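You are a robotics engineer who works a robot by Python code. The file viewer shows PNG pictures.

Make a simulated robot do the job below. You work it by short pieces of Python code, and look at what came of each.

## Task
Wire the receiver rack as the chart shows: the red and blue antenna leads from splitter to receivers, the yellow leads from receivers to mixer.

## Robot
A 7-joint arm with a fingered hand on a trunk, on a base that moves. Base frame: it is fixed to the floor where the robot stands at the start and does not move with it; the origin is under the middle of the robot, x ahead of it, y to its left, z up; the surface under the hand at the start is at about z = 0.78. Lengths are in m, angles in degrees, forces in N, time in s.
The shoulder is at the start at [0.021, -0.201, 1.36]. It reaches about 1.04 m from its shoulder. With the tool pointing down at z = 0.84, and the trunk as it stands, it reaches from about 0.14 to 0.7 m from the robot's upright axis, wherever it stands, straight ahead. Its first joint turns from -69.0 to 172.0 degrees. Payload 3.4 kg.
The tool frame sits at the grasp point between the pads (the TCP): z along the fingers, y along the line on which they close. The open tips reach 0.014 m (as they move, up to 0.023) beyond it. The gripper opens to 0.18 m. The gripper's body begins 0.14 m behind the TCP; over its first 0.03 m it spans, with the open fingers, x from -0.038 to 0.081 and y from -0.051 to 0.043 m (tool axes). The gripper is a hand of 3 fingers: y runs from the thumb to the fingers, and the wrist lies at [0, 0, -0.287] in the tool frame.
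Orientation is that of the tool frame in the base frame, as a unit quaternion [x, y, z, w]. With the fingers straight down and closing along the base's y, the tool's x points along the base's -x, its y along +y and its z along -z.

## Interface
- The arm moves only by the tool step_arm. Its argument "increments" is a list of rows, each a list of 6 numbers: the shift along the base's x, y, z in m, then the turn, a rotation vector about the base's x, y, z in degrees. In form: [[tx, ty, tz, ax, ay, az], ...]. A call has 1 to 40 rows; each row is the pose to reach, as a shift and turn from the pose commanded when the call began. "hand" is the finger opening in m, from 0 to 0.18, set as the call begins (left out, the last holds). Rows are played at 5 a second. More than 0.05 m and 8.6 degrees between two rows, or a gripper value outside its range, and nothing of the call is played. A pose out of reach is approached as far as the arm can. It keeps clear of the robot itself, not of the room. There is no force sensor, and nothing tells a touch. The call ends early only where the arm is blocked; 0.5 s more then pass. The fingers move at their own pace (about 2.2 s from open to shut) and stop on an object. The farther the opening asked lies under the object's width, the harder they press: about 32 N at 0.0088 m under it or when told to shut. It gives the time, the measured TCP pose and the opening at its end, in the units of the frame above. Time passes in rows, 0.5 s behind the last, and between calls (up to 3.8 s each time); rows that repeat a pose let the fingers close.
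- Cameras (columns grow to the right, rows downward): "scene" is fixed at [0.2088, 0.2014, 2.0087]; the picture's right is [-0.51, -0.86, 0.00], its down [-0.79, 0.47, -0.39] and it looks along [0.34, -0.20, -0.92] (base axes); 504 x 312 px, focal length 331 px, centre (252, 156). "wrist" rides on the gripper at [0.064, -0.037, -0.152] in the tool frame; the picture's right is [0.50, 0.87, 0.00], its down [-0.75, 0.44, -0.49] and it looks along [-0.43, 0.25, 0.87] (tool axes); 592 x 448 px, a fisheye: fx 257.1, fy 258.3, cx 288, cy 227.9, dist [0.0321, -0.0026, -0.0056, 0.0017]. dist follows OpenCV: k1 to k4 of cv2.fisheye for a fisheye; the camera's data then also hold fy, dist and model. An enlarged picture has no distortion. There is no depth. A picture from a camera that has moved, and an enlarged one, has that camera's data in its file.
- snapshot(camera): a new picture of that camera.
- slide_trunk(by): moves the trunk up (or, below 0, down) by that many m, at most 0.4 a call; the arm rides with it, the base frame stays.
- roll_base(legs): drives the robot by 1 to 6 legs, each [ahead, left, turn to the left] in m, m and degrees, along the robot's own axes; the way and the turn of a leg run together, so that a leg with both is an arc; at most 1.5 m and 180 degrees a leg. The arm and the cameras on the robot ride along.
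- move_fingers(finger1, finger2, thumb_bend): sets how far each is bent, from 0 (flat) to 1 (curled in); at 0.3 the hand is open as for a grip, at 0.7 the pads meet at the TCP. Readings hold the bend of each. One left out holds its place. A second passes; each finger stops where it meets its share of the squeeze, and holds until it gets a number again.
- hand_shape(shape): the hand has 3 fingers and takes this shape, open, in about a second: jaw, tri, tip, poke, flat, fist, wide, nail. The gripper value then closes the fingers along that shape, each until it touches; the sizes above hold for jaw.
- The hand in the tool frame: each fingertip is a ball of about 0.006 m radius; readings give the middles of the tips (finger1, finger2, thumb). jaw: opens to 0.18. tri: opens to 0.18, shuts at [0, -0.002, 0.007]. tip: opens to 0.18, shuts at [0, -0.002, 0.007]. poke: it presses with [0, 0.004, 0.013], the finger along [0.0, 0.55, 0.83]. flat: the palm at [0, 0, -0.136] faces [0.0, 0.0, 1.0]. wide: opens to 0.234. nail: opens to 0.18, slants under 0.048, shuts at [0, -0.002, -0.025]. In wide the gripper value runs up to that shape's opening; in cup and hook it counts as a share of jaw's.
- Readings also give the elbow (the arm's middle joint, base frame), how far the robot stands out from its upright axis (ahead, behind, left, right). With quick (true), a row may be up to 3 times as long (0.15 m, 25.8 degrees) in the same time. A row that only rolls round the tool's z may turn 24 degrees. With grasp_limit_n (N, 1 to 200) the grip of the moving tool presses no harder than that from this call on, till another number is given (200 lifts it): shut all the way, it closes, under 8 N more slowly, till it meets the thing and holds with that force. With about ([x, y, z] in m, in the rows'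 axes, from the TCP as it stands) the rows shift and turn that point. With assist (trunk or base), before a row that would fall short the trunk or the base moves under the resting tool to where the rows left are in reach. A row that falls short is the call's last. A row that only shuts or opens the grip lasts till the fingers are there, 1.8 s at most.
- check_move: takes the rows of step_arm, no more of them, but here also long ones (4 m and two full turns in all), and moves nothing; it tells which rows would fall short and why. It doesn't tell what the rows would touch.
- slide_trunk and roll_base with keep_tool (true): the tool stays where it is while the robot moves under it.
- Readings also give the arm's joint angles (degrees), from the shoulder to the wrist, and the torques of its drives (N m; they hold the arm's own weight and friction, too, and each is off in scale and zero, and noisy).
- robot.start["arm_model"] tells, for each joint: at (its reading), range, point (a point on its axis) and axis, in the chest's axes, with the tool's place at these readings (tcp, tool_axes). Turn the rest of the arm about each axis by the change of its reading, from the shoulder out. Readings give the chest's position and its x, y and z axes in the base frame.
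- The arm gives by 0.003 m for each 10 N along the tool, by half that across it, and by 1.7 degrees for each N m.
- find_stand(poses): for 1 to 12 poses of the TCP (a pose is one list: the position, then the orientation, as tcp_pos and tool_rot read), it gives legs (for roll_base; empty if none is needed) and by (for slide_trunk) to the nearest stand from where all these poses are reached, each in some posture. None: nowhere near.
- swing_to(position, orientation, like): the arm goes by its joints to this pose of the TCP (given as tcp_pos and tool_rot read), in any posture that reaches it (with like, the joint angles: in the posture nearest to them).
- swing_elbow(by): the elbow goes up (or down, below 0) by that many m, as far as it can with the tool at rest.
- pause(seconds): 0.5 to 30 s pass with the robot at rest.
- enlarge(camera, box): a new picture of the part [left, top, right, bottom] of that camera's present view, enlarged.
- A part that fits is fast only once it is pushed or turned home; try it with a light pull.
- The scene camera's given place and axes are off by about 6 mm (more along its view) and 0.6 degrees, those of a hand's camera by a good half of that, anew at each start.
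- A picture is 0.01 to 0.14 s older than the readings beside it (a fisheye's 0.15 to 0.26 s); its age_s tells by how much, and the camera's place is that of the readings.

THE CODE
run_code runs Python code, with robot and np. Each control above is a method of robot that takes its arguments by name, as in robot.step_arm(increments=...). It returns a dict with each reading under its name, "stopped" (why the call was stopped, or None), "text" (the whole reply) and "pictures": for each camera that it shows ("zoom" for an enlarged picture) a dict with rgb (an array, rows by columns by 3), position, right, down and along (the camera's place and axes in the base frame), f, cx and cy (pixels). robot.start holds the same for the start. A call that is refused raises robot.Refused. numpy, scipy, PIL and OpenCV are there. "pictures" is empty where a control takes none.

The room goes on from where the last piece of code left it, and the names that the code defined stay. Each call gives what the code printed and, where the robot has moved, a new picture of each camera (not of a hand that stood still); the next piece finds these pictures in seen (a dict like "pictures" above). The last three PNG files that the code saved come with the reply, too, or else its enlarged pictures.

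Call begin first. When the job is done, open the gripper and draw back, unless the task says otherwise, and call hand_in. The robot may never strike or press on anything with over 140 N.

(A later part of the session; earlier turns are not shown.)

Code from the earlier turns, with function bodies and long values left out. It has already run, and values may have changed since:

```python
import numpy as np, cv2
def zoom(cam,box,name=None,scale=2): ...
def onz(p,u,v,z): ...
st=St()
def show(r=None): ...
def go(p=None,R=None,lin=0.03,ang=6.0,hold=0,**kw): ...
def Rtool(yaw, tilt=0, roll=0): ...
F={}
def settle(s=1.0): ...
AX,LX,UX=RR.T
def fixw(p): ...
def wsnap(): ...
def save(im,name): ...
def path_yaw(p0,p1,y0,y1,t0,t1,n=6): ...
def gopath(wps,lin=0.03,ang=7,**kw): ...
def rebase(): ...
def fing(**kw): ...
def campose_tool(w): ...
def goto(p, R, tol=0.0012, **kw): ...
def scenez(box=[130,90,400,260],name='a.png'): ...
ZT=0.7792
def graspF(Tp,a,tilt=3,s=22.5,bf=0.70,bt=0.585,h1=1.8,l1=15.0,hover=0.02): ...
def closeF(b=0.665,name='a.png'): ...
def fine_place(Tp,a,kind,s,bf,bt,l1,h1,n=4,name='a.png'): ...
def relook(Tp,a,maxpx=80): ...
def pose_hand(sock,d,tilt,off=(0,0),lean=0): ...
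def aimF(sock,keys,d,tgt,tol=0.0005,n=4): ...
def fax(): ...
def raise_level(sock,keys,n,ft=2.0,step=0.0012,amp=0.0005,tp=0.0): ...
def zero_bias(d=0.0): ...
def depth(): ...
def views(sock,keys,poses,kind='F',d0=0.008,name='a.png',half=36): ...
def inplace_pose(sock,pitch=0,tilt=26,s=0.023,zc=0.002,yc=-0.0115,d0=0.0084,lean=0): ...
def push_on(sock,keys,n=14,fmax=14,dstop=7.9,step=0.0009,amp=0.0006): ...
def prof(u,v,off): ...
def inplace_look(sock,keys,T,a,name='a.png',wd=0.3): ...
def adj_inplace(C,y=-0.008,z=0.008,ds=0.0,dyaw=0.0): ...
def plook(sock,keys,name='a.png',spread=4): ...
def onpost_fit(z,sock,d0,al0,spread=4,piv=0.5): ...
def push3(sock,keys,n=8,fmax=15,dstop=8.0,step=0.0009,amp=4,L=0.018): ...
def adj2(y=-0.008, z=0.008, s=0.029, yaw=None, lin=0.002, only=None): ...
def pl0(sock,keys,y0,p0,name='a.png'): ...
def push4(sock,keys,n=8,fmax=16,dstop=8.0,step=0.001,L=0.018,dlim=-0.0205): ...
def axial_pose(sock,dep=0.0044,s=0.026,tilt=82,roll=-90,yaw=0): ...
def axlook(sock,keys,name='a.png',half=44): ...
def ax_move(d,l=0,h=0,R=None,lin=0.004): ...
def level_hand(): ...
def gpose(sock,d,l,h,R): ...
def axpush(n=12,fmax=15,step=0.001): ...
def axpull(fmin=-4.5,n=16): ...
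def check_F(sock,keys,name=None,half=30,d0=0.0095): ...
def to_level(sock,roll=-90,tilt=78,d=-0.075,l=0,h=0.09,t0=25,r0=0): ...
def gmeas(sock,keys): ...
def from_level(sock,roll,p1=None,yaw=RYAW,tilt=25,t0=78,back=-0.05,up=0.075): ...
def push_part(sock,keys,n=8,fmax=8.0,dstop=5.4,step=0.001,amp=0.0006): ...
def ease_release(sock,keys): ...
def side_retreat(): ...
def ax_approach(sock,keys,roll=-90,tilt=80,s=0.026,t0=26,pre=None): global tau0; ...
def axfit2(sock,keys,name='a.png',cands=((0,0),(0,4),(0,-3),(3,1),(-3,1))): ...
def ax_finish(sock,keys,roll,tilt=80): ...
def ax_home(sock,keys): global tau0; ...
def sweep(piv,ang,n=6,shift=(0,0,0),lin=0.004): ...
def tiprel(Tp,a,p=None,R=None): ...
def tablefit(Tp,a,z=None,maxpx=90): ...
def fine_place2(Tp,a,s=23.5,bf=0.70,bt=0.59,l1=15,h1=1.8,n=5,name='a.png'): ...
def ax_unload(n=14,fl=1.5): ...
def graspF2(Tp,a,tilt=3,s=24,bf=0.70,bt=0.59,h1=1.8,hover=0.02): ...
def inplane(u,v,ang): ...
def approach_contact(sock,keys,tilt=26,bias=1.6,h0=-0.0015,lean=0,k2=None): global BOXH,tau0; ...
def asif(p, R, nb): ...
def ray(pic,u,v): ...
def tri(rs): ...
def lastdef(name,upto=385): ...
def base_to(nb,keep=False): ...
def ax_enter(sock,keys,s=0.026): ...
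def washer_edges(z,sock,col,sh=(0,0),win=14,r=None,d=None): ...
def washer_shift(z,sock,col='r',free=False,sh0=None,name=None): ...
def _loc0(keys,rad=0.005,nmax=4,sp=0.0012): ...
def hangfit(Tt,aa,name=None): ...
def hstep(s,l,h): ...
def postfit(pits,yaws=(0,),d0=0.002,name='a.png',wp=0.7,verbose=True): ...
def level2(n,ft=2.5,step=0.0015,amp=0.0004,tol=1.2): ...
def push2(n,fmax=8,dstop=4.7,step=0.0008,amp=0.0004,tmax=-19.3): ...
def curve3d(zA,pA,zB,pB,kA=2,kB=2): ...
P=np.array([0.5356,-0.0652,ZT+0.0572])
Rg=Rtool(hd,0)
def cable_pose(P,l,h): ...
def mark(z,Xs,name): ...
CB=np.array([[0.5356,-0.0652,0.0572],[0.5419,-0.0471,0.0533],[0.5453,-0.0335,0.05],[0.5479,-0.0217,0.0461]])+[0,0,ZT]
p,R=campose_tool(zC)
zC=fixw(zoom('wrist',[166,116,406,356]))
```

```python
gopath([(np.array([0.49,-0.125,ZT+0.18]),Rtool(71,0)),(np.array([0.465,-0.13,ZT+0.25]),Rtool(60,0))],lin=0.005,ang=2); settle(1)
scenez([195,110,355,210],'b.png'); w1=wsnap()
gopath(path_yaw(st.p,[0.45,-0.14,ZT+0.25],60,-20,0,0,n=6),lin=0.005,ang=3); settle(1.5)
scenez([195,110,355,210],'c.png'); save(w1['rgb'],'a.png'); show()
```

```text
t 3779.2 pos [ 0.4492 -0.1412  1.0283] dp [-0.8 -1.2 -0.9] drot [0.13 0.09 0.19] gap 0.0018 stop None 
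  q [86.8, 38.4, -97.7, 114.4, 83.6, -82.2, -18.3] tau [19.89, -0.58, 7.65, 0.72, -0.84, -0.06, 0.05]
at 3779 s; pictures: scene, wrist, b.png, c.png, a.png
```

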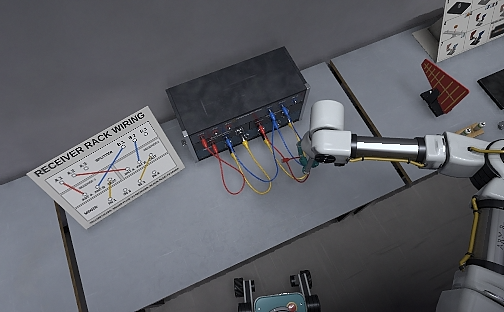

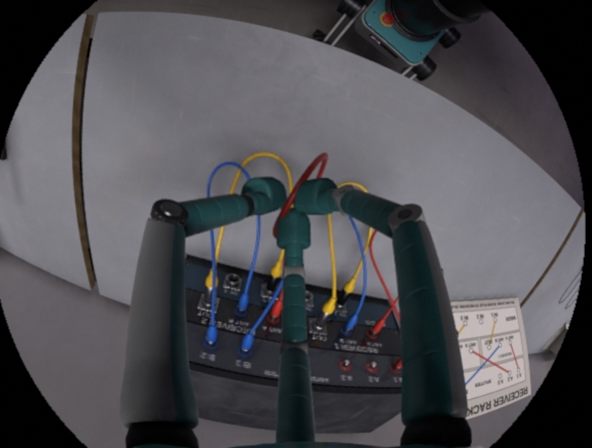

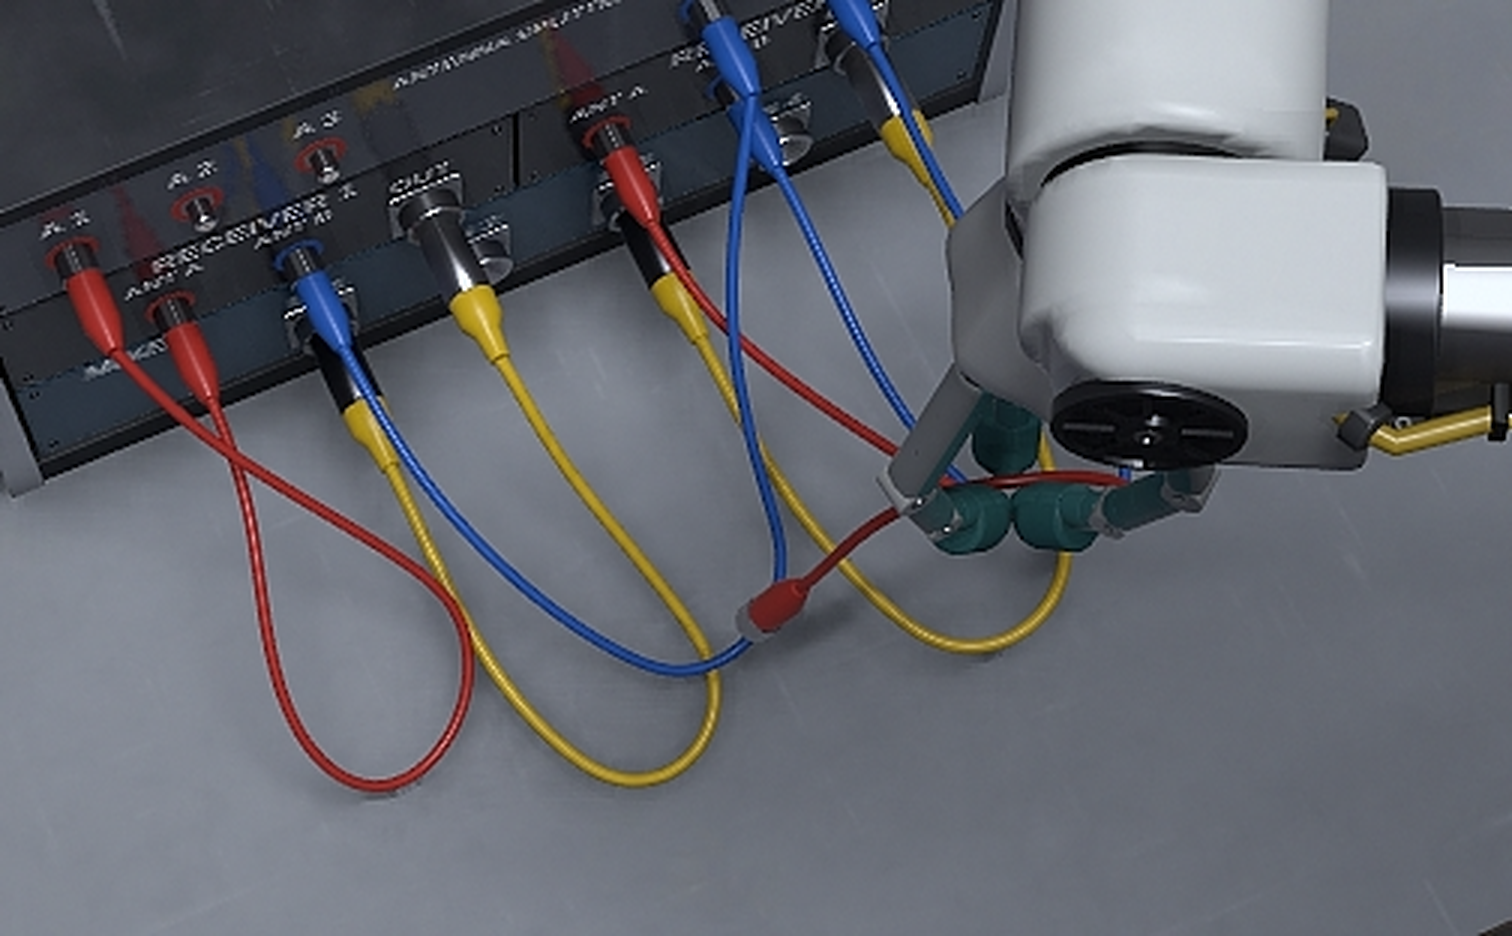

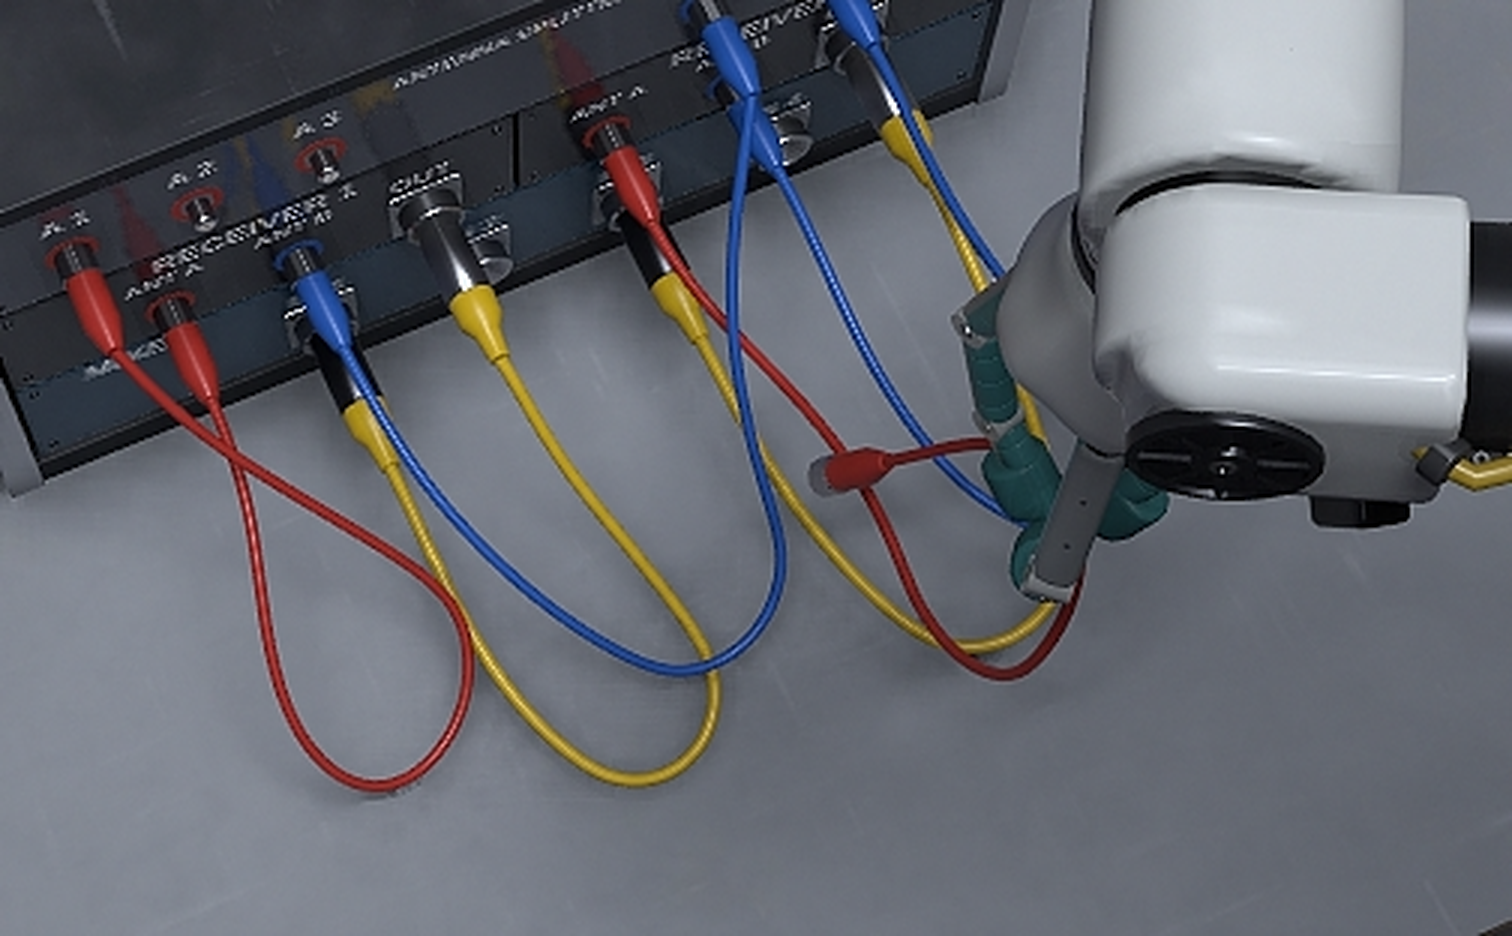

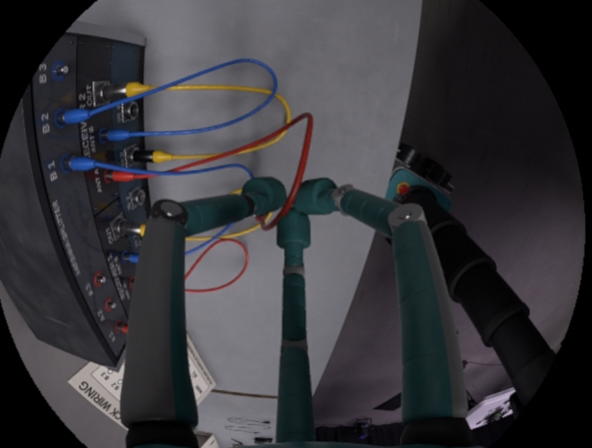

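```python
import inspect
print(st.p, st.R)
show() if False else None
```

```text
[ 0.45   -0.14    1.0292] Rotation.from_matrix(array([[-0.9397,  0.342 ,  0.    ],
                            [ 0.342 ,  0.9397,  0.    ],
                            [ 0.    ,  0.    , -1.    ]]))
at 3779 s; pictures: none, as the robot has not moved
```

```python
s=robot.snapshot(camera='scene')['pictures']['scene']
from PIL import Image
save(np.array(Image.fromarray(s['rgb']).resize((1260,780),Image.LANCZOS)),'a.png')
w=wsnap(); save(np.array(Image.fromarray(w['rgb']).resize((1184,896),Image.LANCZOS)),'b.png')
```

```text
at 3779 s; pictures: a.png, b.png
```

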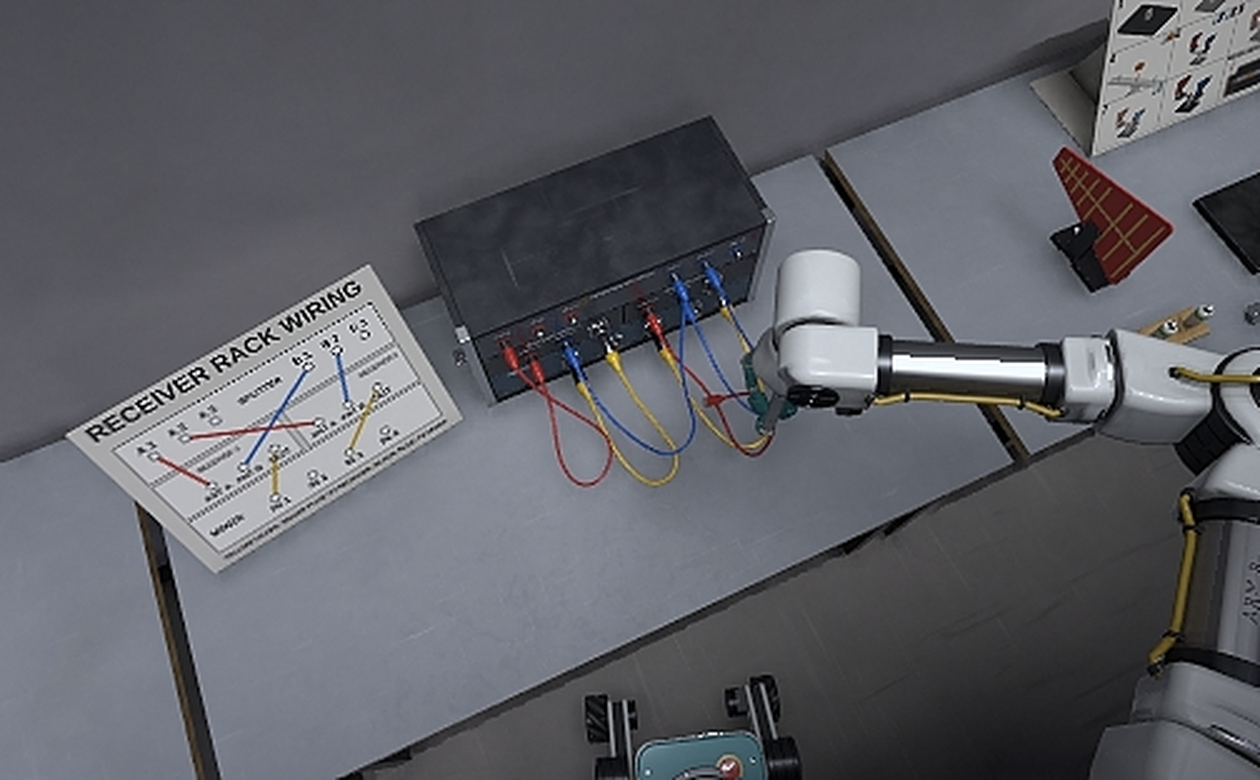

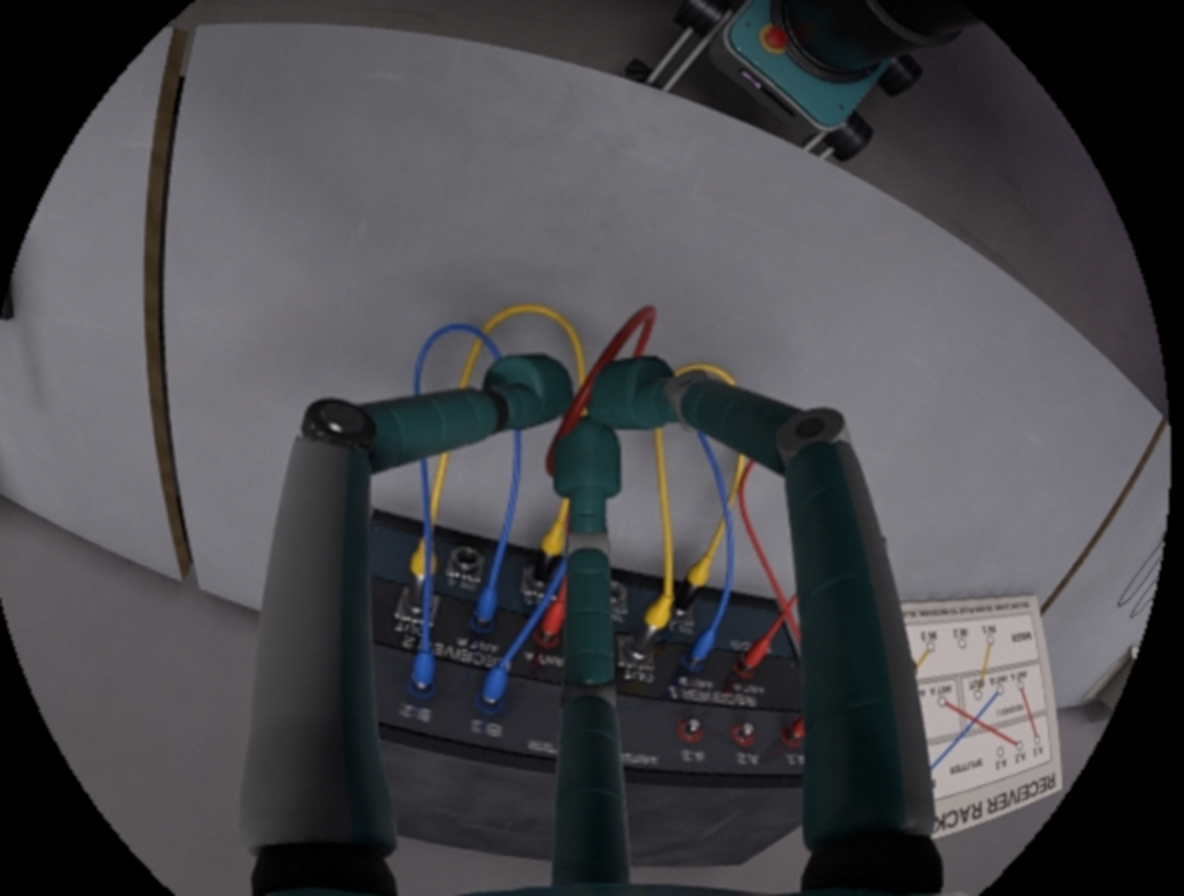

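```python
for k in F: print(k,np.round(F[k],3))
p1=np.array([0.43,-0.16,1.0])
print(np.linalg.norm(p1-(F['R2A']-AX*0.035)), np.linalg.norm(np.array([0.415,-0.19,0.80])-(F['R2A']-AX*0.035)))
r=gopath(path_yaw(st.p,p1,-20,-60,0,0,4),lin=0.008,ang=4); settle(1.0)
print(st.r['bend'],np.round(st.r['joint angles']))
scenez([230,100,350,210],'c.png')
```

```text
A1 [0.73  0.096 0.962]
A2 [0.724 0.046 0.962]
A3 [ 0.719 -0.004  0.962]
B1 [ 0.7   -0.163  0.962]
B2 [ 0.695 -0.212  0.962]
R1A [0.727 0.066 0.888]
R1B [0.72  0.011 0.888]
R2A [ 0.705 -0.123  0.888]
R2B [ 0.699 -0.178  0.888]
R1O [ 0.714 -0.043  0.888]
IN1 [0.72  0.006 0.825]
IN2 [ 0.712 -0.063  0.825]
IN3 [ 0.704 -0.133  0.825]
IN4 [ 0.696 -0.202  0.825]
B3 [ 0.689 -0.262  0.962]
R2O [ 0.692 -0.232  0.888]
wA2 [0.724 0.046 0.962]
0.2683172641336674 0.27903576020065884
[0.7, 0.7, 0.68] [ 82.  42. -98. 116.  78. -81.  21.]
at 3784 s; pictures: scene, wrist, c.png
```

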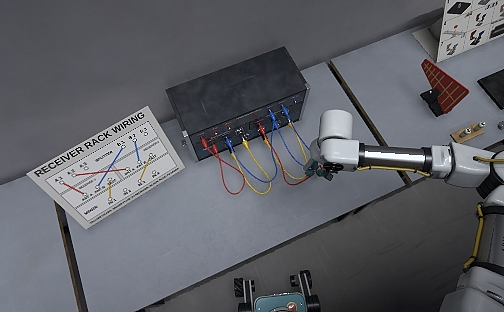

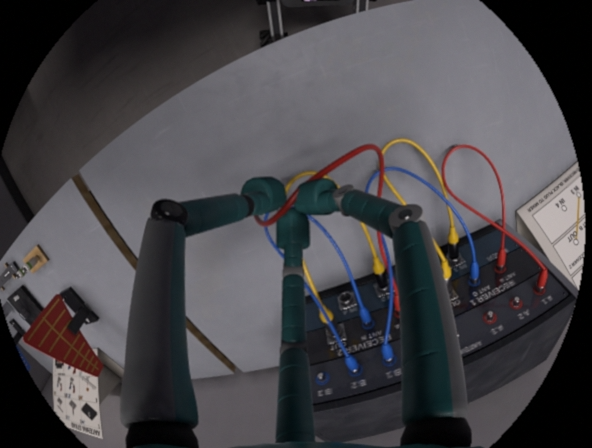

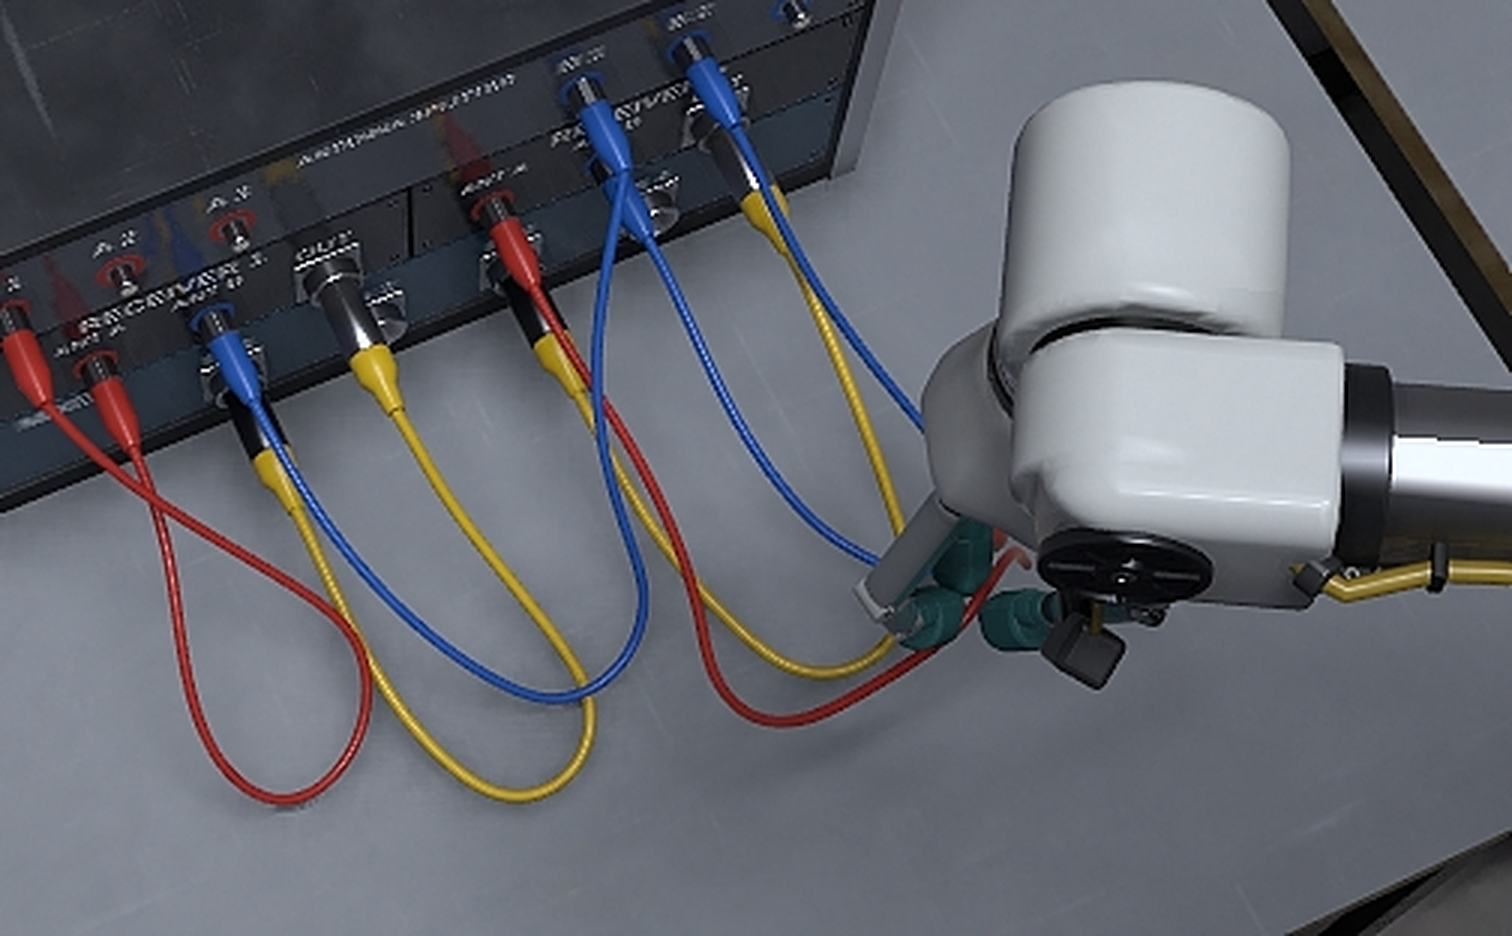

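```python
p1=np.array([0.412,-0.19,0.955])
print(np.linalg.norm(p1-(F['R2A']-AX*0.035)))
r=gopath(path_yaw(st.p,p1,-60,-100,0,0,4),lin=0.008,ang=4); settle(1.0)
print(st.r['bend'],np.round(st.r['joint angles']))
scenez([250,110,370,220],'c.png')
w=wsnap(); save(np.array(Image.fromarray(w['rgb']).resize((1184,896),Image.LANCZOS)),'b.png')
```

```text
0.2761272403033149
[0.7, 0.7, 0.68] [ 76.  46. -97. 115.  74. -79.  57.]
at 3793 s; pictures: scene, wrist, c.png, b.png
```

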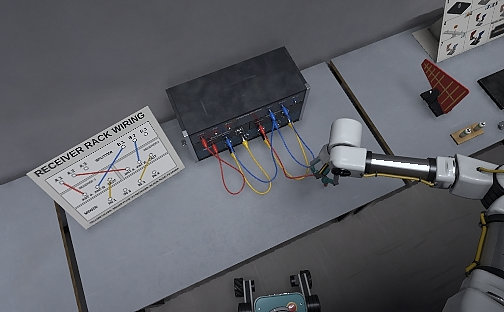

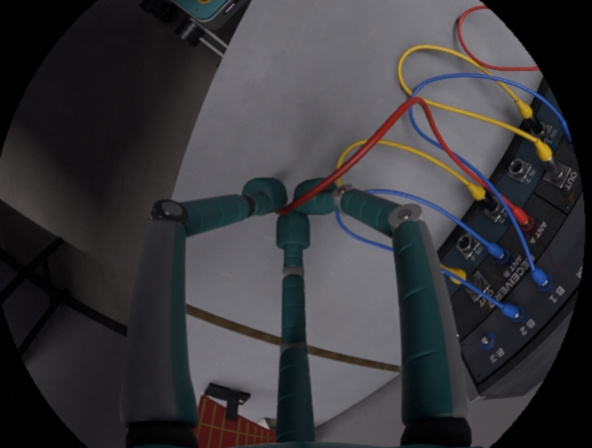

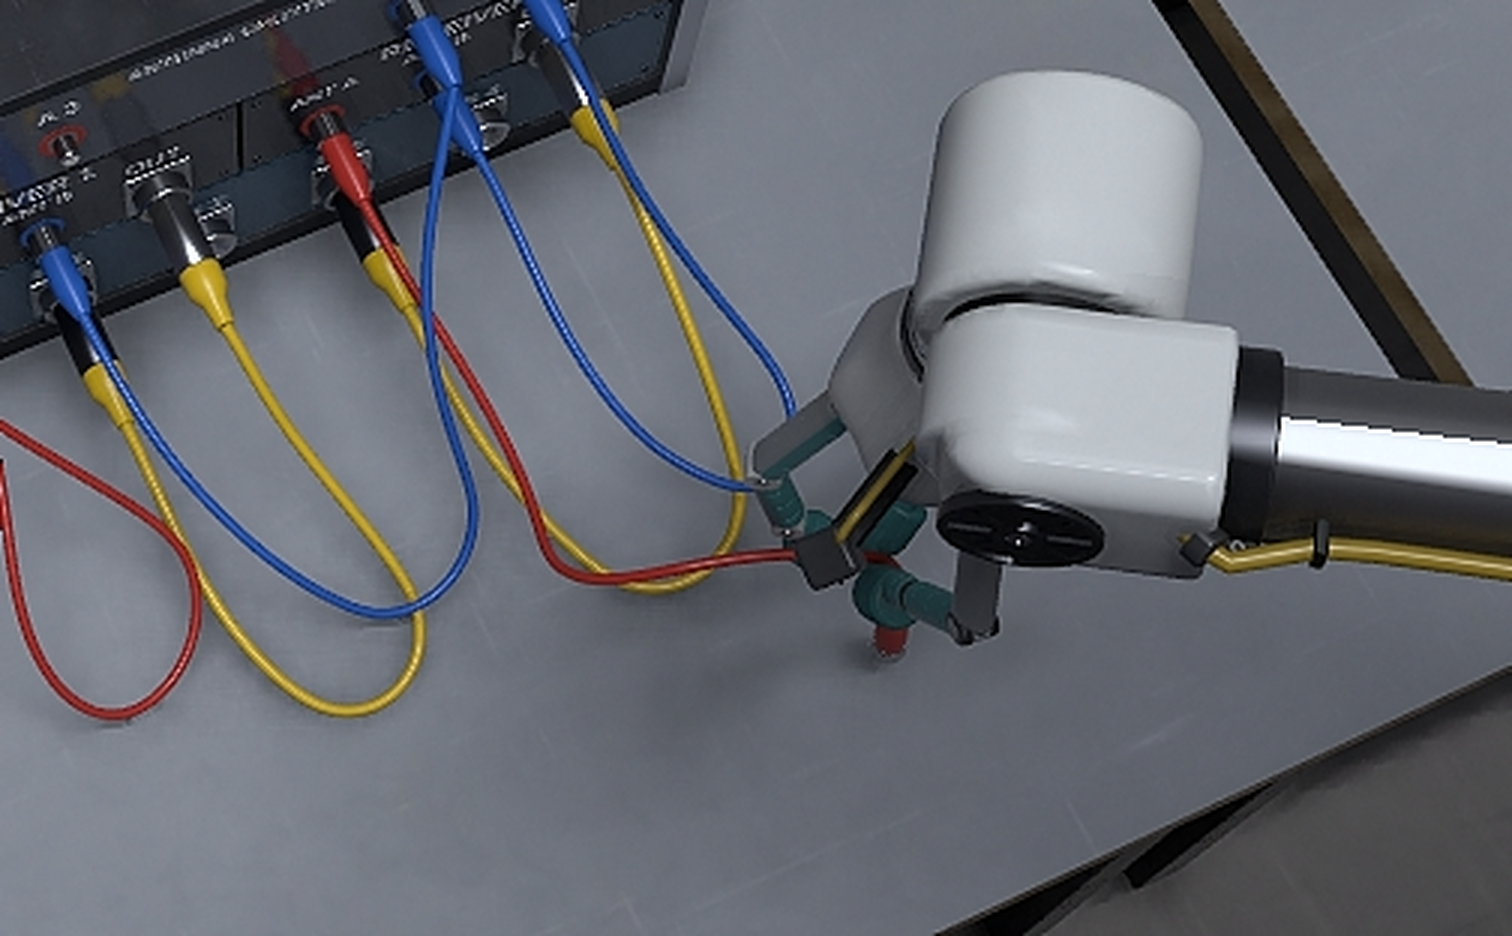

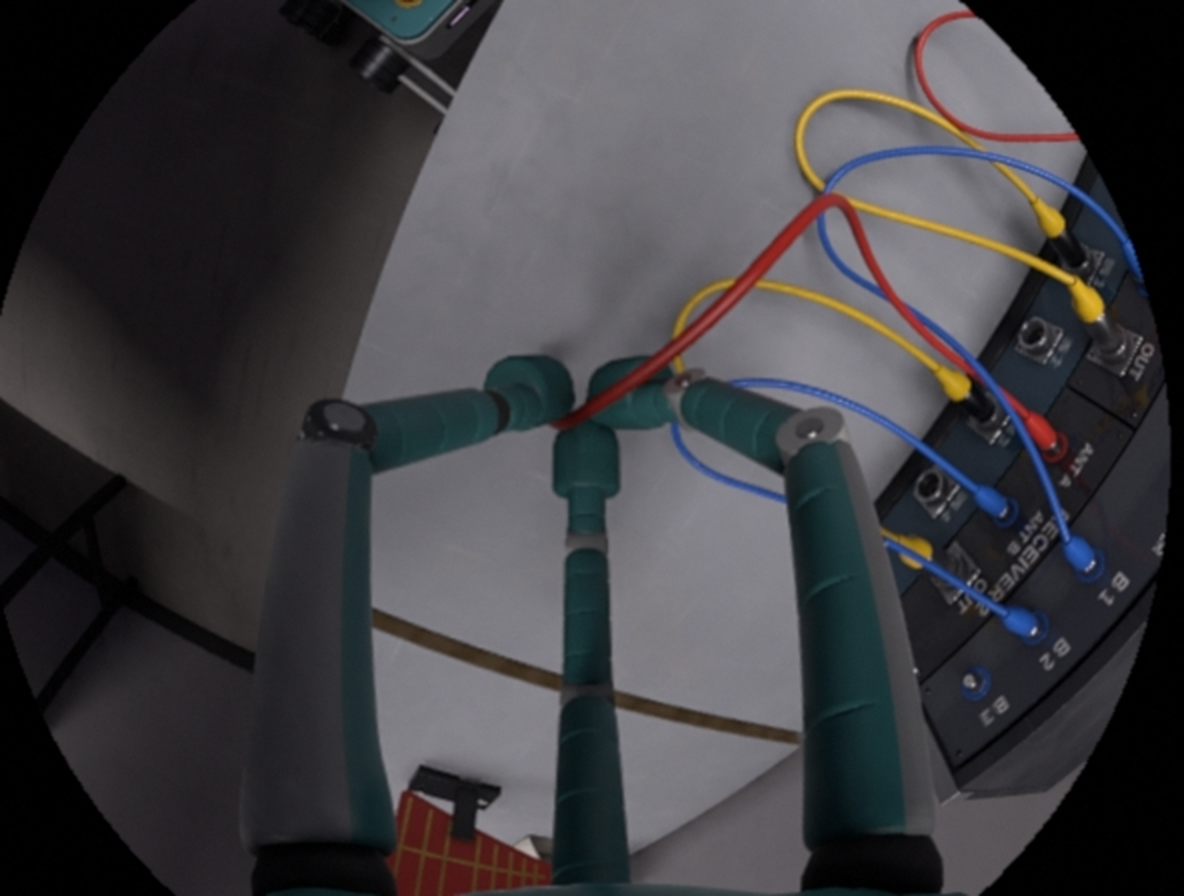

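```python
z=zoom('scene',[250,110,370,220])
print(z['rgb'].shape)
for zz in (0.779,0.80,0.82): print(onz(z,885/3,660/3,zz))
p1=np.array([0.418,-0.245,0.96])
print(np.linalg.norm(p1-(F['R2A']-AX*0.035)))
r=gopath(path_yaw(st.p,p1,-100,-100,0,0,2),lin=0.006,ang=4); settle(1.0)
z=scenez([270,110,390,220],'c.png')
w=wsnap(); save(np.array(Image.fromarray(w['rgb']).resize((1184,896),Image.LANCZOS)),'b.png')
```

```text
(312, 504, 3)
[ 0.3971 -0.2425  0.779 ]
[ 0.3938 -0.2349  0.8   ]
[ 0.3908 -0.2277  0.82  ]
0.2910796179664611
at 3797 s; pictures: scene, wrist, c.png, b.png
```

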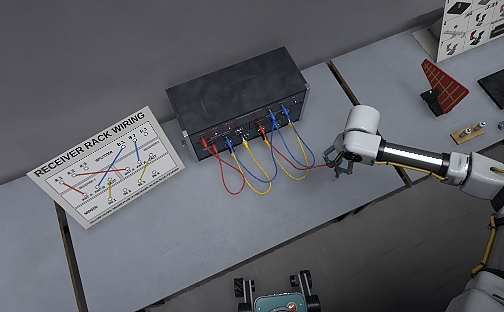

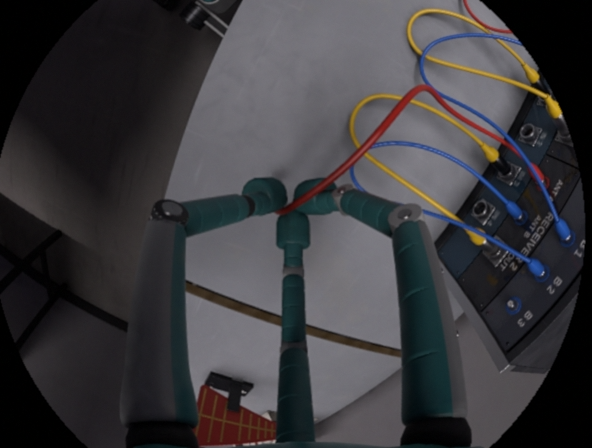

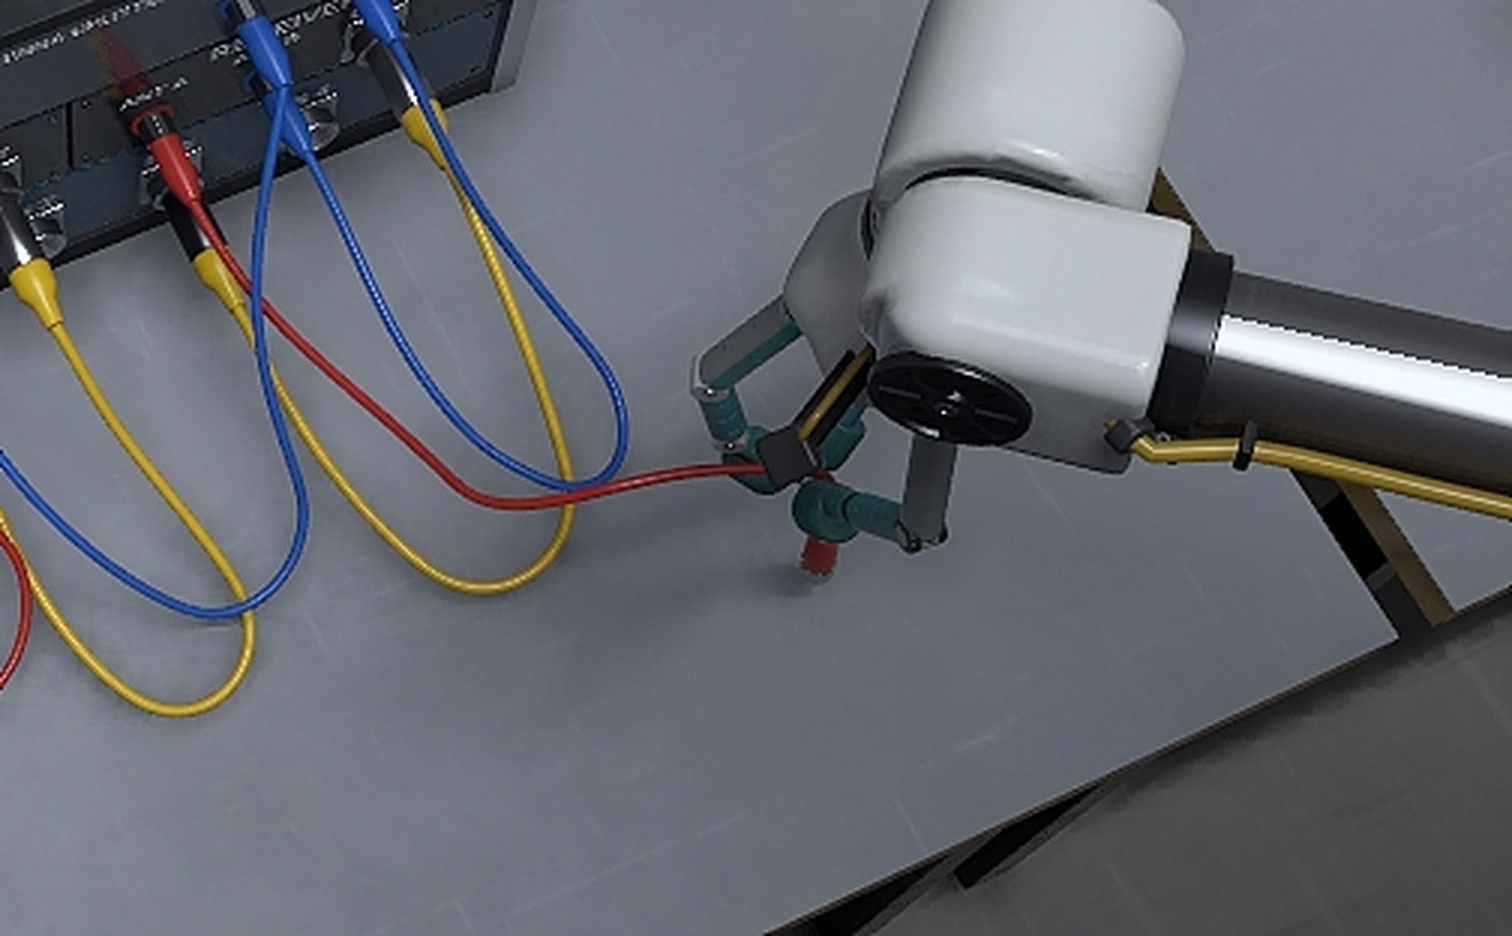

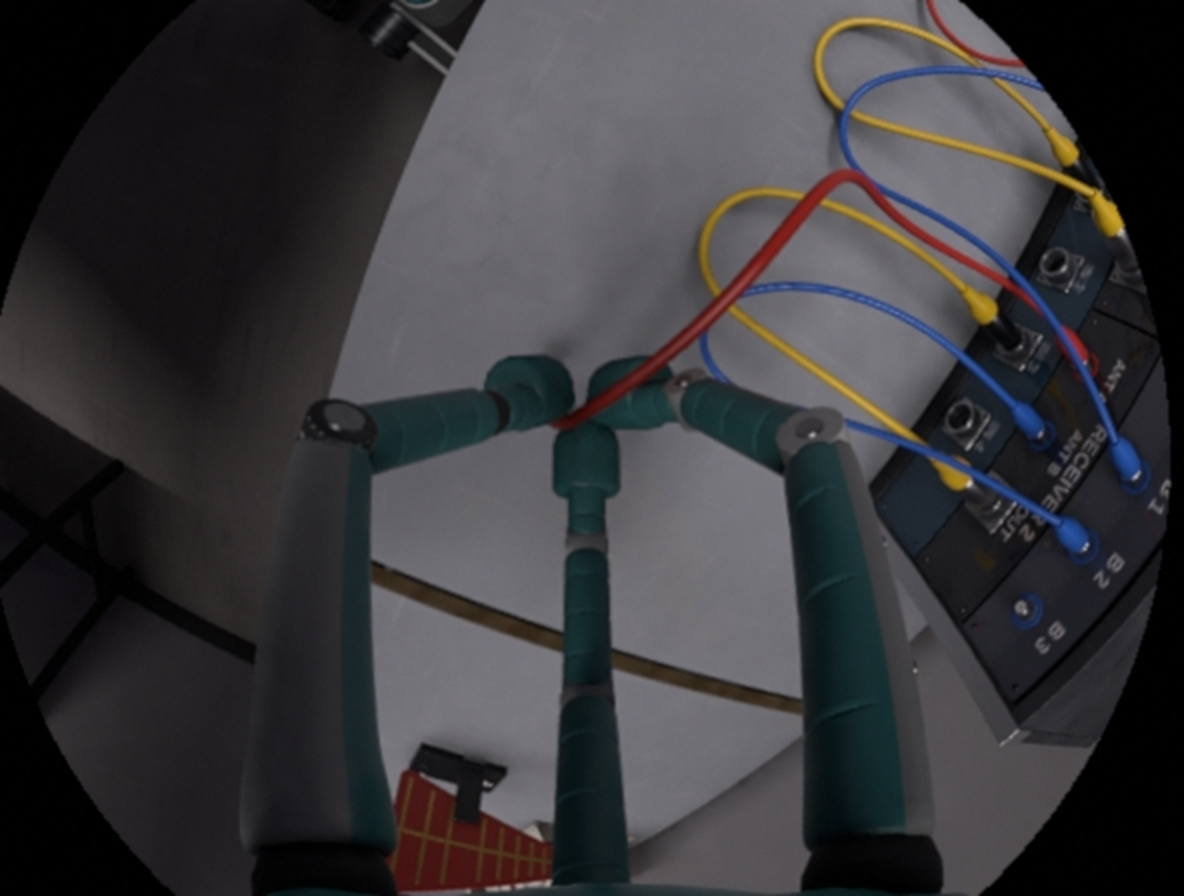

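```python
R=Rtool(-100,0)
r=gopath([(np.array([0.418,-0.245,0.93]),R),(np.array([0.419,-0.225,0.912]),R),(np.array([0.421,-0.20,0.885]),R)],lin=0.004,ang=4); settle(1.0)
z=scenez([270,110,390,220],'c.png')
w=wsnap(); save(np.array(Image.fromarray(w['rgb']).resize((1184,896),Image.LANCZOS)),'b.png')
```

```text
at 3803 s; pictures: scene, wrist, c.png, b.png
```

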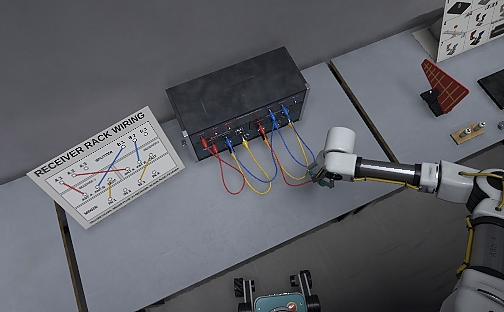

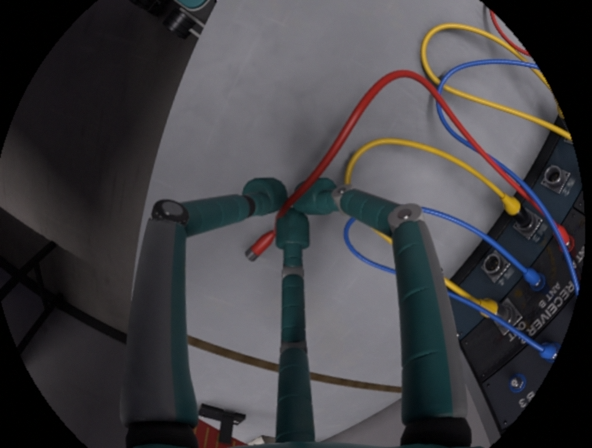

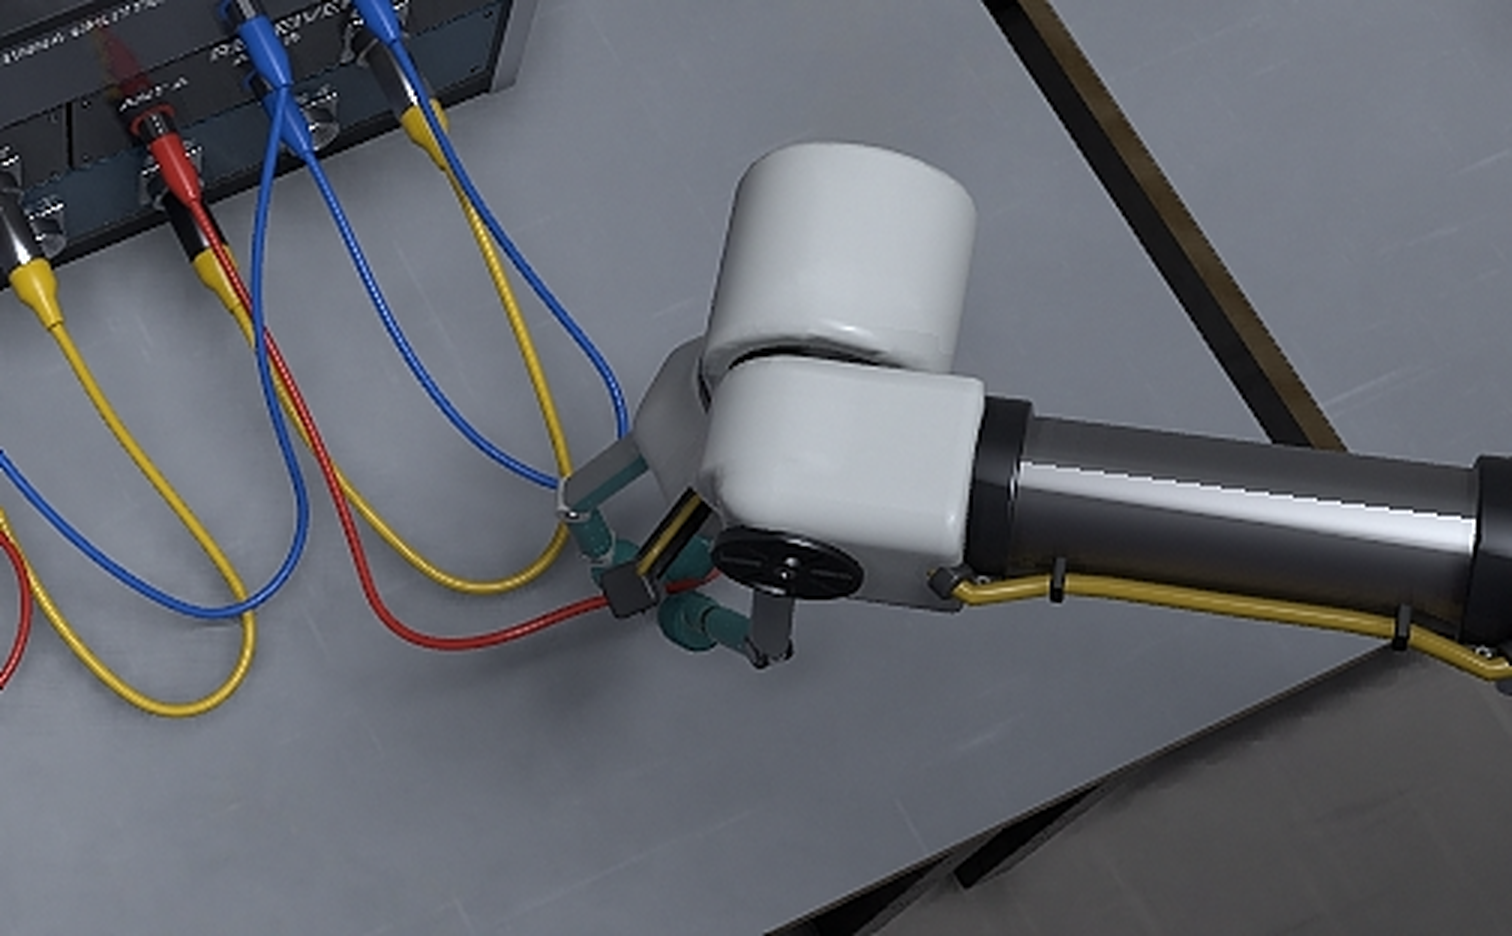

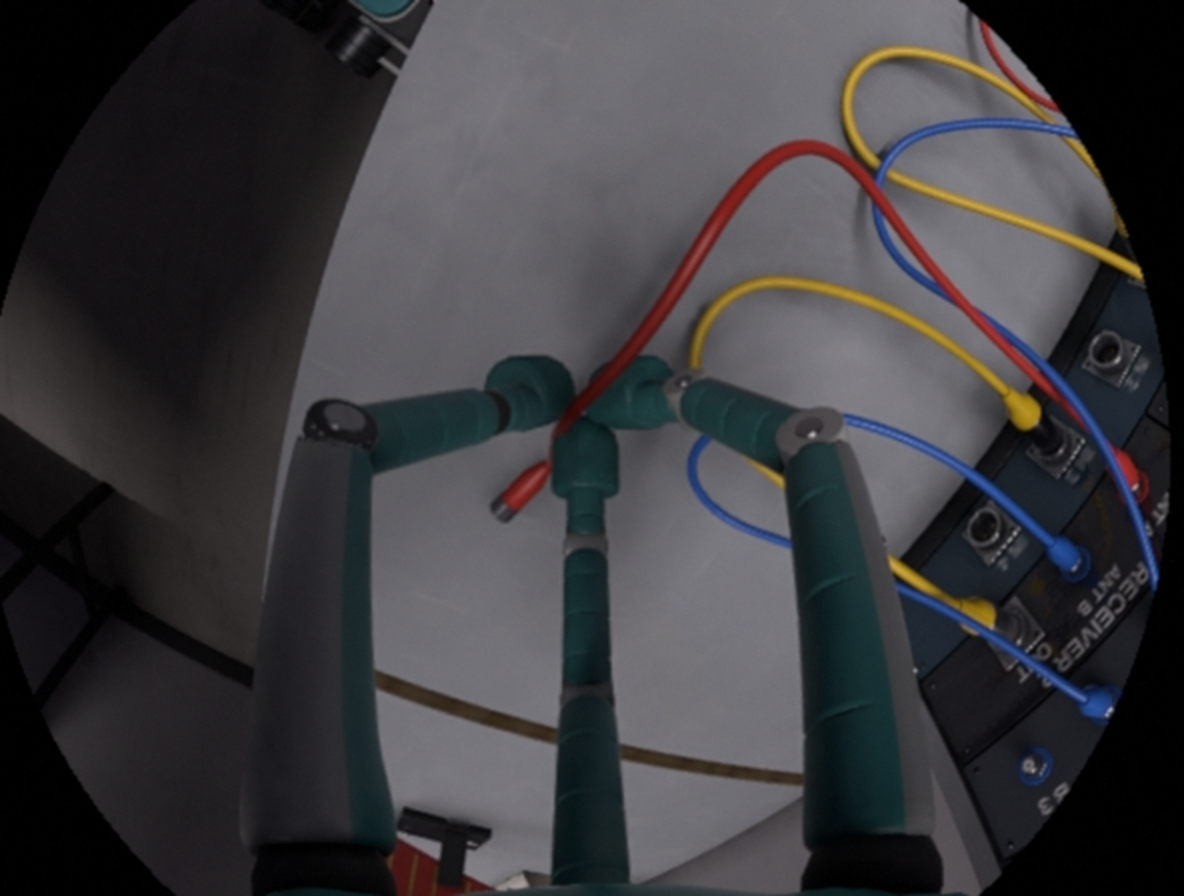

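```python
w=wsnap(); print(onz(w,250,256,ZT+0.006))
r=gopath([(np.array([0.420,-0.185,0.85]),R),(np.array([0.418,-0.178,0.82]),R),(np.array([0.417,-0.176,0.806]),R)],lin=0.004,ang=4); settle(1.0)
z=scenez([270,110,390,220],'c.png')
w=wsnap(); save(np.array(Image.fromarray(w['rgb']).resize((1184,896),Image.LANCZOS)),'b.png')
```

```text
[ 0.4099 -0.3117  0.7852]
at 3809 s; pictures: scene, wrist, c.png, b.png
```

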